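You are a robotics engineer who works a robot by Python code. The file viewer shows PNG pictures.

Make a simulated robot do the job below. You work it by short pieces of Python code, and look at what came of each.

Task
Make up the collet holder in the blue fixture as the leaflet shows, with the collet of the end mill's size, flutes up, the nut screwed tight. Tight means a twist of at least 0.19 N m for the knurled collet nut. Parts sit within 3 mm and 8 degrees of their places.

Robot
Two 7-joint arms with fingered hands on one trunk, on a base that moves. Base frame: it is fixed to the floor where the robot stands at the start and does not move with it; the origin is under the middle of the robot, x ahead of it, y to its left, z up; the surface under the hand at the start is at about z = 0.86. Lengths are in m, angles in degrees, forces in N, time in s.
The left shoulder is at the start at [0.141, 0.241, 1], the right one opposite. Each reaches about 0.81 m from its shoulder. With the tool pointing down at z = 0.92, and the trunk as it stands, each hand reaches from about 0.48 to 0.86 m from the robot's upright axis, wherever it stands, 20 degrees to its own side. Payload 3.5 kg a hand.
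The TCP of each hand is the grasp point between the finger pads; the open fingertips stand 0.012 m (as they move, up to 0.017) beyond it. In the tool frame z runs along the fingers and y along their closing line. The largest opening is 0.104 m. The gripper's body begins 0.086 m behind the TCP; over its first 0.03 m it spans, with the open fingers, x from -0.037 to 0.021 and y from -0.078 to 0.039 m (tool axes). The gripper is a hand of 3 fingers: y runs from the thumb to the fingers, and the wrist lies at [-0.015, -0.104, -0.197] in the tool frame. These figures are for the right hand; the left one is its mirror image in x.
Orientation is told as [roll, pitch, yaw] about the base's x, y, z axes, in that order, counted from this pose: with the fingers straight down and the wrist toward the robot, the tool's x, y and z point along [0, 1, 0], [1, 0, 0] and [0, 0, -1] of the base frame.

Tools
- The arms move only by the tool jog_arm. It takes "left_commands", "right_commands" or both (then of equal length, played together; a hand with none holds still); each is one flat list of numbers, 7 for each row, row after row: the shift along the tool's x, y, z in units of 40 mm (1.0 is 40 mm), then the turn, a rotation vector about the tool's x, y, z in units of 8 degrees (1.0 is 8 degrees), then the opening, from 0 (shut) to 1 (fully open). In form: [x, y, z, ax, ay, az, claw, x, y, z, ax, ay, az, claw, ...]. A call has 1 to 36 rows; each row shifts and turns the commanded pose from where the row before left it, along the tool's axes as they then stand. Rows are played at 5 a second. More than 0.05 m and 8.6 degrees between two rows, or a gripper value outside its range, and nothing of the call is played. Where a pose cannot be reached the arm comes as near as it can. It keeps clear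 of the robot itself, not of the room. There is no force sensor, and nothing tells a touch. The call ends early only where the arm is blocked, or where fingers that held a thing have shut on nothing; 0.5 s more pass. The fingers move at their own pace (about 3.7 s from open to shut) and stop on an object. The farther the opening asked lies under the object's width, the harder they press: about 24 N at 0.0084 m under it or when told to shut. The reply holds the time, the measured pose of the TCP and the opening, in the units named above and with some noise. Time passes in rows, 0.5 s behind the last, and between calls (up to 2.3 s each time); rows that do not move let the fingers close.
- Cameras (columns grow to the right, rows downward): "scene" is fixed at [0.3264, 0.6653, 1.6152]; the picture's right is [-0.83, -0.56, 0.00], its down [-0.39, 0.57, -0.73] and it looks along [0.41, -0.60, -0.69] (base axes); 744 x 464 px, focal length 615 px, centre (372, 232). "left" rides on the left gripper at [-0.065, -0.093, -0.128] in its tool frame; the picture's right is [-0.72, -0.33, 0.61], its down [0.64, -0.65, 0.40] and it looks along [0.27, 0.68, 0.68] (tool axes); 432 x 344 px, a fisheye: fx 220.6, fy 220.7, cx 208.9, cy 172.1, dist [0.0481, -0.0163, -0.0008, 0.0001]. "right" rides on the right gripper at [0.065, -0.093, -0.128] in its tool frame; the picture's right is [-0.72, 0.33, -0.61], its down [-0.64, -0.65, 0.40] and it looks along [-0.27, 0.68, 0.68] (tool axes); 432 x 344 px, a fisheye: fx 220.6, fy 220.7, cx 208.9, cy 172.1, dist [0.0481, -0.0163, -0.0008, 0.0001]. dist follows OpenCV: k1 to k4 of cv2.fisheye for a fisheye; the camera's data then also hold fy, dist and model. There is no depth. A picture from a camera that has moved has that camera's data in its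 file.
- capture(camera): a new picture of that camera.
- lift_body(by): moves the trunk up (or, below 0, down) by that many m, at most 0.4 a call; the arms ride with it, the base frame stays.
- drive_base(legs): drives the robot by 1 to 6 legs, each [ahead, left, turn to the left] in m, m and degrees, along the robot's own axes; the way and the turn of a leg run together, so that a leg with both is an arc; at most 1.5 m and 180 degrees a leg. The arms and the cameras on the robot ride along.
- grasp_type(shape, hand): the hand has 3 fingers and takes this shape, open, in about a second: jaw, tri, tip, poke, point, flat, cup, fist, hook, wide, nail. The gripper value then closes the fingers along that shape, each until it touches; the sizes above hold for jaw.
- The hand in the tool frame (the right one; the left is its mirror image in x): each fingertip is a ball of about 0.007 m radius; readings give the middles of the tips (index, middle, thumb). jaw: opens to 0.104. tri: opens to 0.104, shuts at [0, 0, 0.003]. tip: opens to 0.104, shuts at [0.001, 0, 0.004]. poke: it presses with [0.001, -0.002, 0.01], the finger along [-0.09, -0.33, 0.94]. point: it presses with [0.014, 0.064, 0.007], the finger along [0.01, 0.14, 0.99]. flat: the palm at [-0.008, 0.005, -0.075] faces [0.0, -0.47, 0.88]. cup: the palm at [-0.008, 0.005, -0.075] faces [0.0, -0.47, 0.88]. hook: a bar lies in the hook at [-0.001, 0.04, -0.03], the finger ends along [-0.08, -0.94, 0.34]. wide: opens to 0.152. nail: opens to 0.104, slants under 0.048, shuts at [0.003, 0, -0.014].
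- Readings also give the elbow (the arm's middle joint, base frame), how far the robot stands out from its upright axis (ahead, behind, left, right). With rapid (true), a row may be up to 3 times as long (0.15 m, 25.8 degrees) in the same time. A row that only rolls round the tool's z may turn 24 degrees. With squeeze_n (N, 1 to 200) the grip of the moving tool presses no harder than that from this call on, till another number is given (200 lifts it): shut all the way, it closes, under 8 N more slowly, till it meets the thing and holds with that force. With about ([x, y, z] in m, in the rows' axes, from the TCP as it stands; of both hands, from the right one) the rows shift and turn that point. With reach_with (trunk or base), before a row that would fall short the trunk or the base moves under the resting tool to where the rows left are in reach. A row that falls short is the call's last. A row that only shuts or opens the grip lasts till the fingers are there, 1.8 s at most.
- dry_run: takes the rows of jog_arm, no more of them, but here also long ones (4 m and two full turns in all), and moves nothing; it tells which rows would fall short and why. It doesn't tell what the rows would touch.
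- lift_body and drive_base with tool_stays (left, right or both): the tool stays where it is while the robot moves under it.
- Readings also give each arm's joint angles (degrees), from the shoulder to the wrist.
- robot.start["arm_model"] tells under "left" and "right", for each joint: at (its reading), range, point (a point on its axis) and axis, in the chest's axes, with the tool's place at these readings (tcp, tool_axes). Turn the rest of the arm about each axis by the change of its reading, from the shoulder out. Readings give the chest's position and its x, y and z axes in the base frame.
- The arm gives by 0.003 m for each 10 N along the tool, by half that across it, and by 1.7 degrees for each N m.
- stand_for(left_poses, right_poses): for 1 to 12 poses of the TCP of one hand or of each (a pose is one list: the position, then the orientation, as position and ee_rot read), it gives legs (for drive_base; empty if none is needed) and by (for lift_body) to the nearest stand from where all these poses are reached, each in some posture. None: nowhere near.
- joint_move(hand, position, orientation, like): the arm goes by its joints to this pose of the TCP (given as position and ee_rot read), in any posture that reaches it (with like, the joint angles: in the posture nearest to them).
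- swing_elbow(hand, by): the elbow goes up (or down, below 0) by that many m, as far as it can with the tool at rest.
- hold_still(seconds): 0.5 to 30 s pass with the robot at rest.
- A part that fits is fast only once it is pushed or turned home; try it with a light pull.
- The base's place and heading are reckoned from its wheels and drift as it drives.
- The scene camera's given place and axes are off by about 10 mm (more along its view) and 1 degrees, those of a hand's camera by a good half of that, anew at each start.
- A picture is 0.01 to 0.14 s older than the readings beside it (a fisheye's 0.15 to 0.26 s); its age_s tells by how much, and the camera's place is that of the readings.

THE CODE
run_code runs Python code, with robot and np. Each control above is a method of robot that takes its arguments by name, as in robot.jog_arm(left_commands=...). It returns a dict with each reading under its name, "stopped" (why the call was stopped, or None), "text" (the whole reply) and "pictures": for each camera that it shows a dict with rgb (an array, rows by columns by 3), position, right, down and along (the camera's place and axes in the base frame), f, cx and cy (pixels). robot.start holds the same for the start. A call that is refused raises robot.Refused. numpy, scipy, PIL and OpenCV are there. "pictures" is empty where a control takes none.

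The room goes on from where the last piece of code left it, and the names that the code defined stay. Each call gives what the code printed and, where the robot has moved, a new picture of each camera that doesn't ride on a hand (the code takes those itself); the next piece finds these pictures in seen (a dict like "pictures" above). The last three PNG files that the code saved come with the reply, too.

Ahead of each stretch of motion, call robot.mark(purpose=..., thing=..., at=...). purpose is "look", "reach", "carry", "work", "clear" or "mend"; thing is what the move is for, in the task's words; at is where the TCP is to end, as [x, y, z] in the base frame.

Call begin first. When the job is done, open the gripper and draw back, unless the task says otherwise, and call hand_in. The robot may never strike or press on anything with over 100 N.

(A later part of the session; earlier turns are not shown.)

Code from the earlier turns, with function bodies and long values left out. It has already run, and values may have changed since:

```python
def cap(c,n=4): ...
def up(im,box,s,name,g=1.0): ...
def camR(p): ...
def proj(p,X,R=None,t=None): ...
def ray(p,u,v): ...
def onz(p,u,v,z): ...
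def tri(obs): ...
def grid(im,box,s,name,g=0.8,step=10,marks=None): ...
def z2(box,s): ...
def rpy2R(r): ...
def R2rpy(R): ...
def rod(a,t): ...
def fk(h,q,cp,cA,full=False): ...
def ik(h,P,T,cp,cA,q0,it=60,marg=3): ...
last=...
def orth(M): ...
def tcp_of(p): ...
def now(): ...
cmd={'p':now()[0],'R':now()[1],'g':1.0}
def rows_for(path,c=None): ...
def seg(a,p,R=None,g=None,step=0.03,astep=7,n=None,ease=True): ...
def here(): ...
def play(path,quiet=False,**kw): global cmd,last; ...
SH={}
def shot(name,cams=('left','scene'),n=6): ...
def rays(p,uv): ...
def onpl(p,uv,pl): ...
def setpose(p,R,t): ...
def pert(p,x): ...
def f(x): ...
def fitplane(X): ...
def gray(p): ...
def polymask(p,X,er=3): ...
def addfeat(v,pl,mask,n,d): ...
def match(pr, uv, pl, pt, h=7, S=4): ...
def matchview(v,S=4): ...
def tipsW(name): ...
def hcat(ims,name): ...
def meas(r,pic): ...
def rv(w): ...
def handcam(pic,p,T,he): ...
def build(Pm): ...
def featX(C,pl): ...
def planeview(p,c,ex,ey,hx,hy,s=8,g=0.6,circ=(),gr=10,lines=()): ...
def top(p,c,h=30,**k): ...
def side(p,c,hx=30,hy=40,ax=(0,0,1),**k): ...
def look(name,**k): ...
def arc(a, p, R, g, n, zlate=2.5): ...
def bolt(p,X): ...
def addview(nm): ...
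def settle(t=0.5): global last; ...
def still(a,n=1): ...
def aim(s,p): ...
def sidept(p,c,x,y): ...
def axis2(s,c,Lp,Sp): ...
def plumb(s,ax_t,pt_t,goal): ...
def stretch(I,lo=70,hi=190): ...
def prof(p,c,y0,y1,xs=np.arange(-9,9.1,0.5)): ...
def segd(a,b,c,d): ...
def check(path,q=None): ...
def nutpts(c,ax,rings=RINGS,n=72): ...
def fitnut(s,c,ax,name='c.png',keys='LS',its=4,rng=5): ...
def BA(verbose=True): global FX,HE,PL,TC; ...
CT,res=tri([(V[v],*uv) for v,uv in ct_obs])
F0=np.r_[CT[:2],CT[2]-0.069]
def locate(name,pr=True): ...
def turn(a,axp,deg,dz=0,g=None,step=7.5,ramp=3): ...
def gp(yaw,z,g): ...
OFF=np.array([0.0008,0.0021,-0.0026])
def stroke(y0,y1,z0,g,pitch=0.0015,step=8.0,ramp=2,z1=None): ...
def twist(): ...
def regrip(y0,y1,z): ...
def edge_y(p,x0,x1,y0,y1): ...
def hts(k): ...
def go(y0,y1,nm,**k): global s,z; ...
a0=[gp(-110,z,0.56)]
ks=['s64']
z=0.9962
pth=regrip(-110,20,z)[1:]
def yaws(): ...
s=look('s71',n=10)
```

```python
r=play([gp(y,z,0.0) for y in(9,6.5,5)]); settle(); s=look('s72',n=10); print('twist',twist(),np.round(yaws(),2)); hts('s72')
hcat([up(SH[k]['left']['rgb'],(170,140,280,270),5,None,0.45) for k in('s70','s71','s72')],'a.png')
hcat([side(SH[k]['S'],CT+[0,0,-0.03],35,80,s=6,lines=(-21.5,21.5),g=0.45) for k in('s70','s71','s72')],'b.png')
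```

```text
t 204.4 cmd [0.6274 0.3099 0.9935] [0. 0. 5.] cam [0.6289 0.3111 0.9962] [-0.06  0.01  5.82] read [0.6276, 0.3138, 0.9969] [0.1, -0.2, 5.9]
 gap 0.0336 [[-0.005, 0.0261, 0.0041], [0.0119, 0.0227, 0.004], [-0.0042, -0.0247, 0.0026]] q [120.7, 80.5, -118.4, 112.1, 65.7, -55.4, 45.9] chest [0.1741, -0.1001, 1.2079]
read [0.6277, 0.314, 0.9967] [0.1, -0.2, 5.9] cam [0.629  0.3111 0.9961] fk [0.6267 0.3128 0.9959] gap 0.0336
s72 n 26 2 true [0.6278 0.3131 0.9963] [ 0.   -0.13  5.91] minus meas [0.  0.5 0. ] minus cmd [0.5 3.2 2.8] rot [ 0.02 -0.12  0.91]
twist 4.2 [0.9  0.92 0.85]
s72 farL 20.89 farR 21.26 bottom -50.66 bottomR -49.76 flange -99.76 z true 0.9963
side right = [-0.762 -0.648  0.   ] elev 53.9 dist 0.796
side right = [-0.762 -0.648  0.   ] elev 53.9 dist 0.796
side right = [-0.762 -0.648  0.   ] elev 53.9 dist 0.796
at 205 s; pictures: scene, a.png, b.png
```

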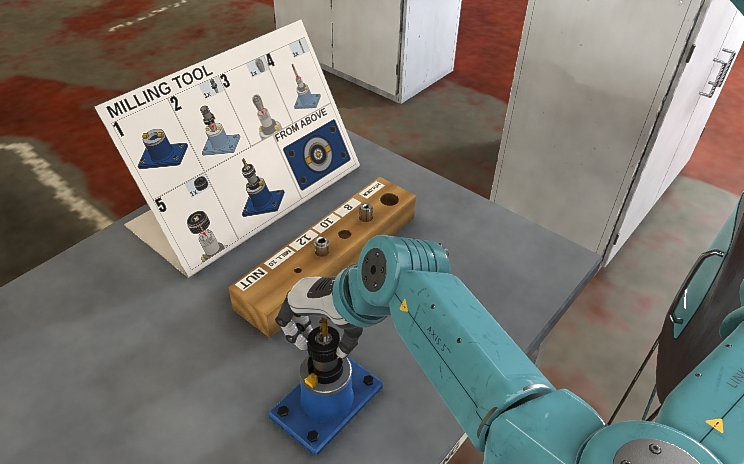

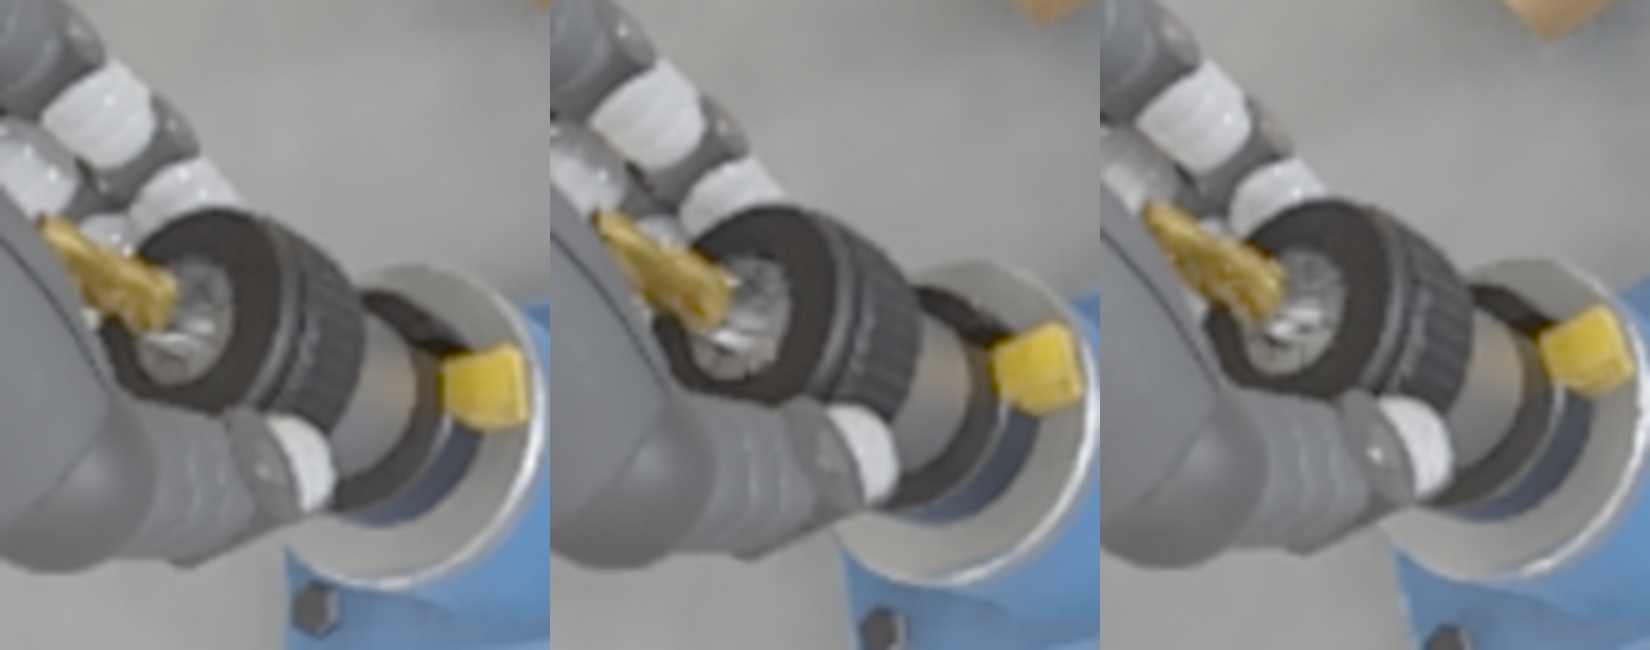

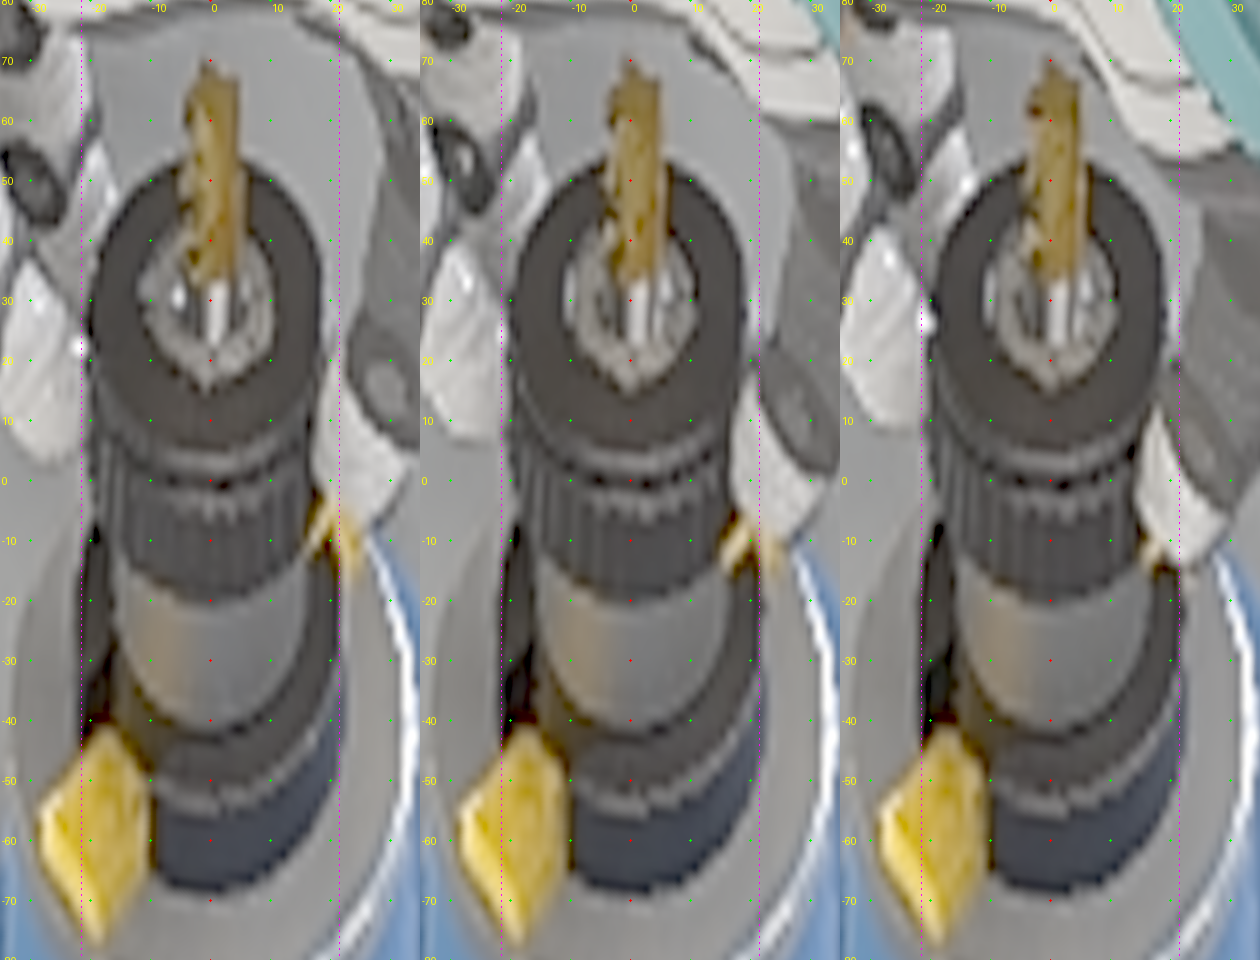

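```python
robot.mark(purpose='clear',thing='collet nut',at=[0.53,0.30,1.13])
p0=cmd['p'].copy(); R_=cmd['R']
a=[(p0,R_,0.6)]+[(p0+[0,0,dz],R_,g) for dz,g in((0.005,0.65),(0.017,0.7),(0.035,0.75),(0.056,0.8),(0.076,0.85))]
b=[(p0+np.array(d),R_,g) for d,g in(([-0.008,-0.001,0.095],0.9),([-0.025,-0.003,0.111],0.95),([-0.048,-0.005,0.122],1),([-0.07,-0.008,0.129],1),([-0.087,-0.01,0.133],1),([-0.095,-0.011,0.134],1),([-0.098,-0.011,0.134],1))]
r=play(a+b); settle(1.5); s=look('s73',n=12); hts('s73')
up(s['left']['rgb'],None,3,'a.png',0.7)
hcat([side(s[k],CT+[0,0,-0.03],45,85,s=6,lines=(-21.5,21.5),g=0.5) for k in 'LS']+[side(SH['s30']['S'],CT+[0,0,-0.03],45,85,s=6,lines=(-21.5,21.5),g=0.5)],'b.png')
hcat([top(s[k],F0,42,circ=(23,34.5),g=0.5,s=7) for k in 'LS'],'c.png')
```

```text
t 208.9 cmd [0.5294 0.2989 1.1275] [0. 0. 5.] cam [0.5304 0.2997 1.1296] [-0.07 -0.1   5.17] read [0.5295, 0.3009, 1.1312] [-0.1, -0.2, 5.0]
 gap 0.0984 [[-0.0073, 0.0576, 0.0023], [0.0111, 0.0592, 0.004], [0.0001, -0.0596, 0.0019]] q [140.5, 92.8, -104.8, 127.8, 81.9, -85.3, 39.7] chest [0.1743, -0.1005, 1.2076]
read [0.5297, 0.301, 1.1309] [-0.1, -0.1, 5.0] cam [0.5307 0.2999 1.1292] fk [0.5289 0.3004 1.1298] gap 0.0984
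s73 n 56 2 true [0.5296 0.3004 1.1294] [-0.02 -0.07  5.12] minus meas [-0.2 -0.  -0.5] minus cmd [0.2 1.5 2. ] rot [-0.02 -0.07  0.12]
s73 farL 20.74 farR 20.94 bottom -51.04 bottomR -50.14 flange -99.78 z true 1.1294
side right = [ 0.399 -0.917  0.   ] elev 53.3 dist 0.359
side right = [-0.762 -0.648  0.   ] elev 53.9 dist 0.796
side right = [-0.762 -0.648  0.   ] elev 53.9 dist 0.796
at 210 s; pictures: scene, a.png, b.png, c.png
```

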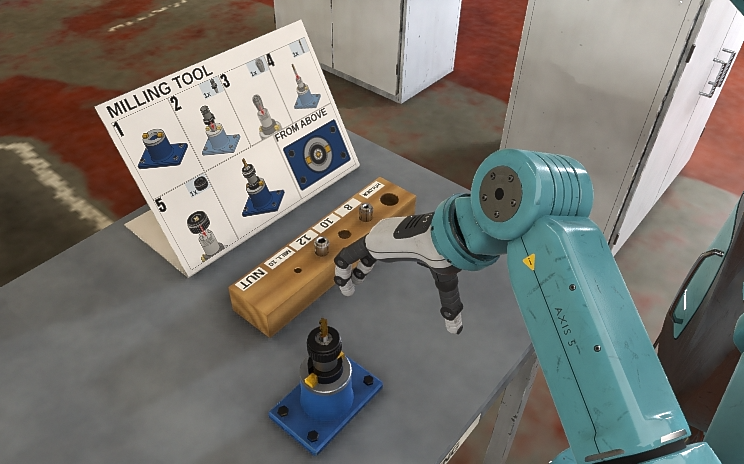

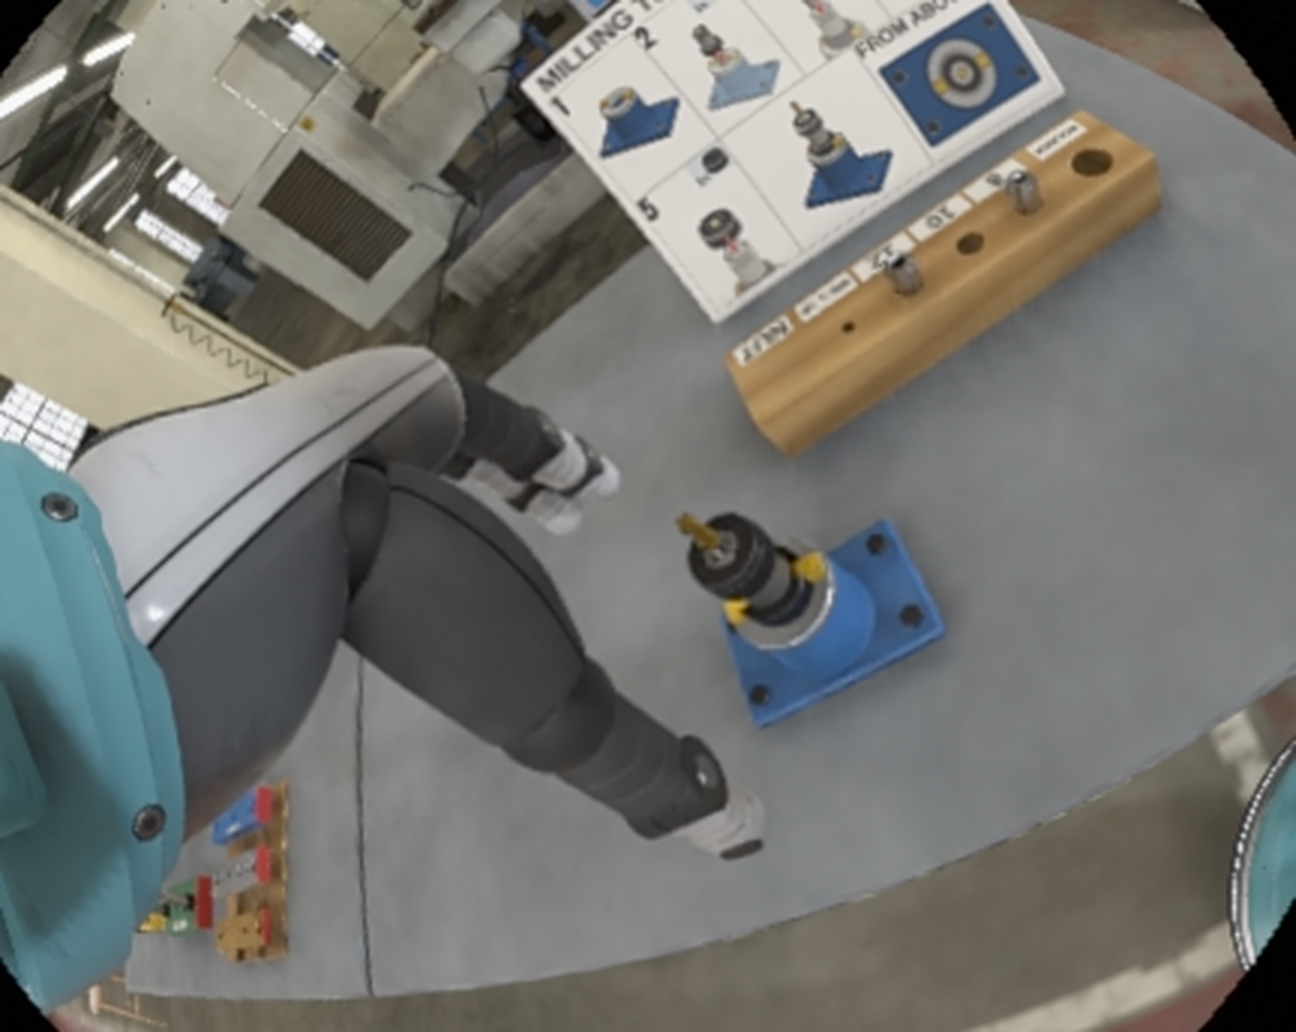

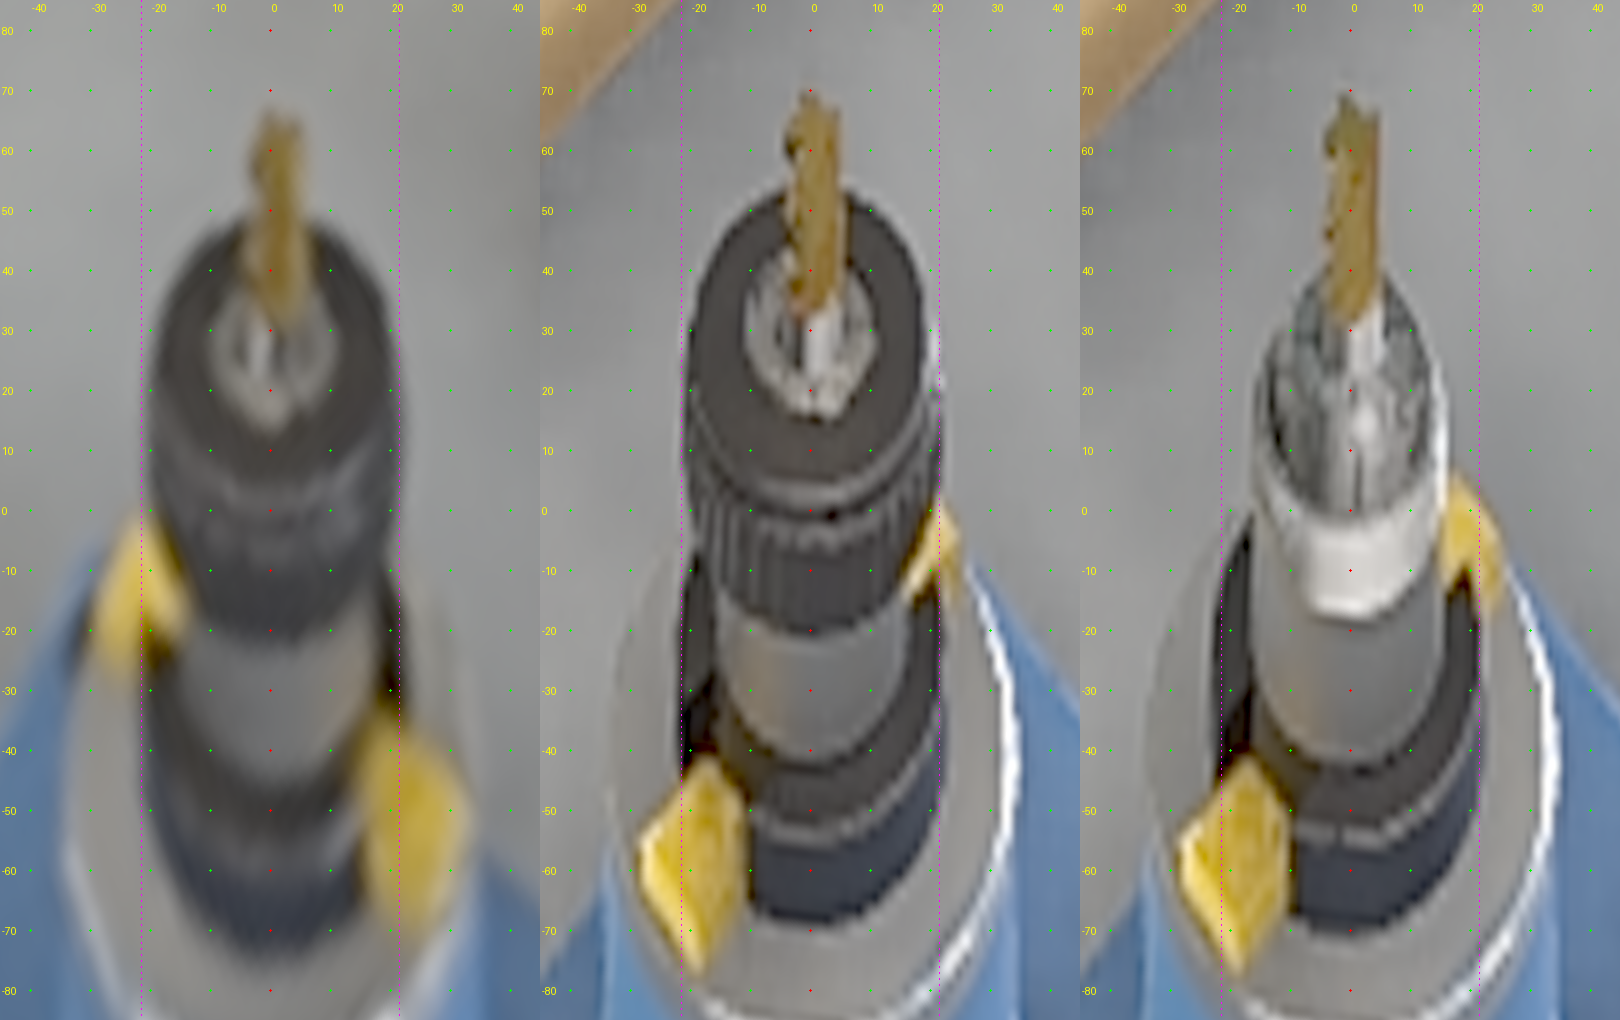

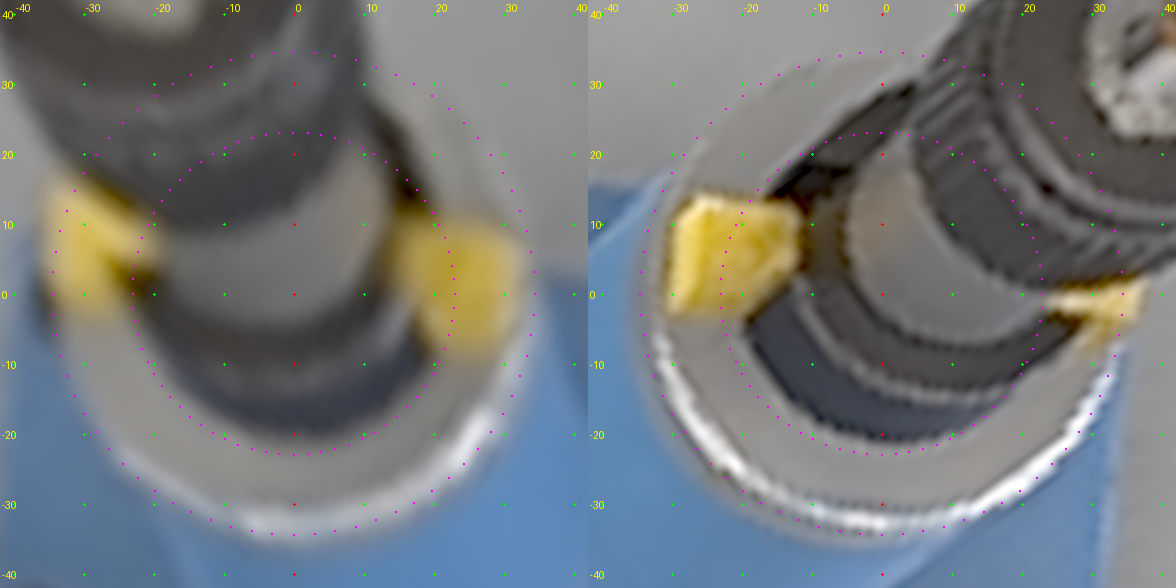

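Request:
hand_in()

```text
Handed in.
```

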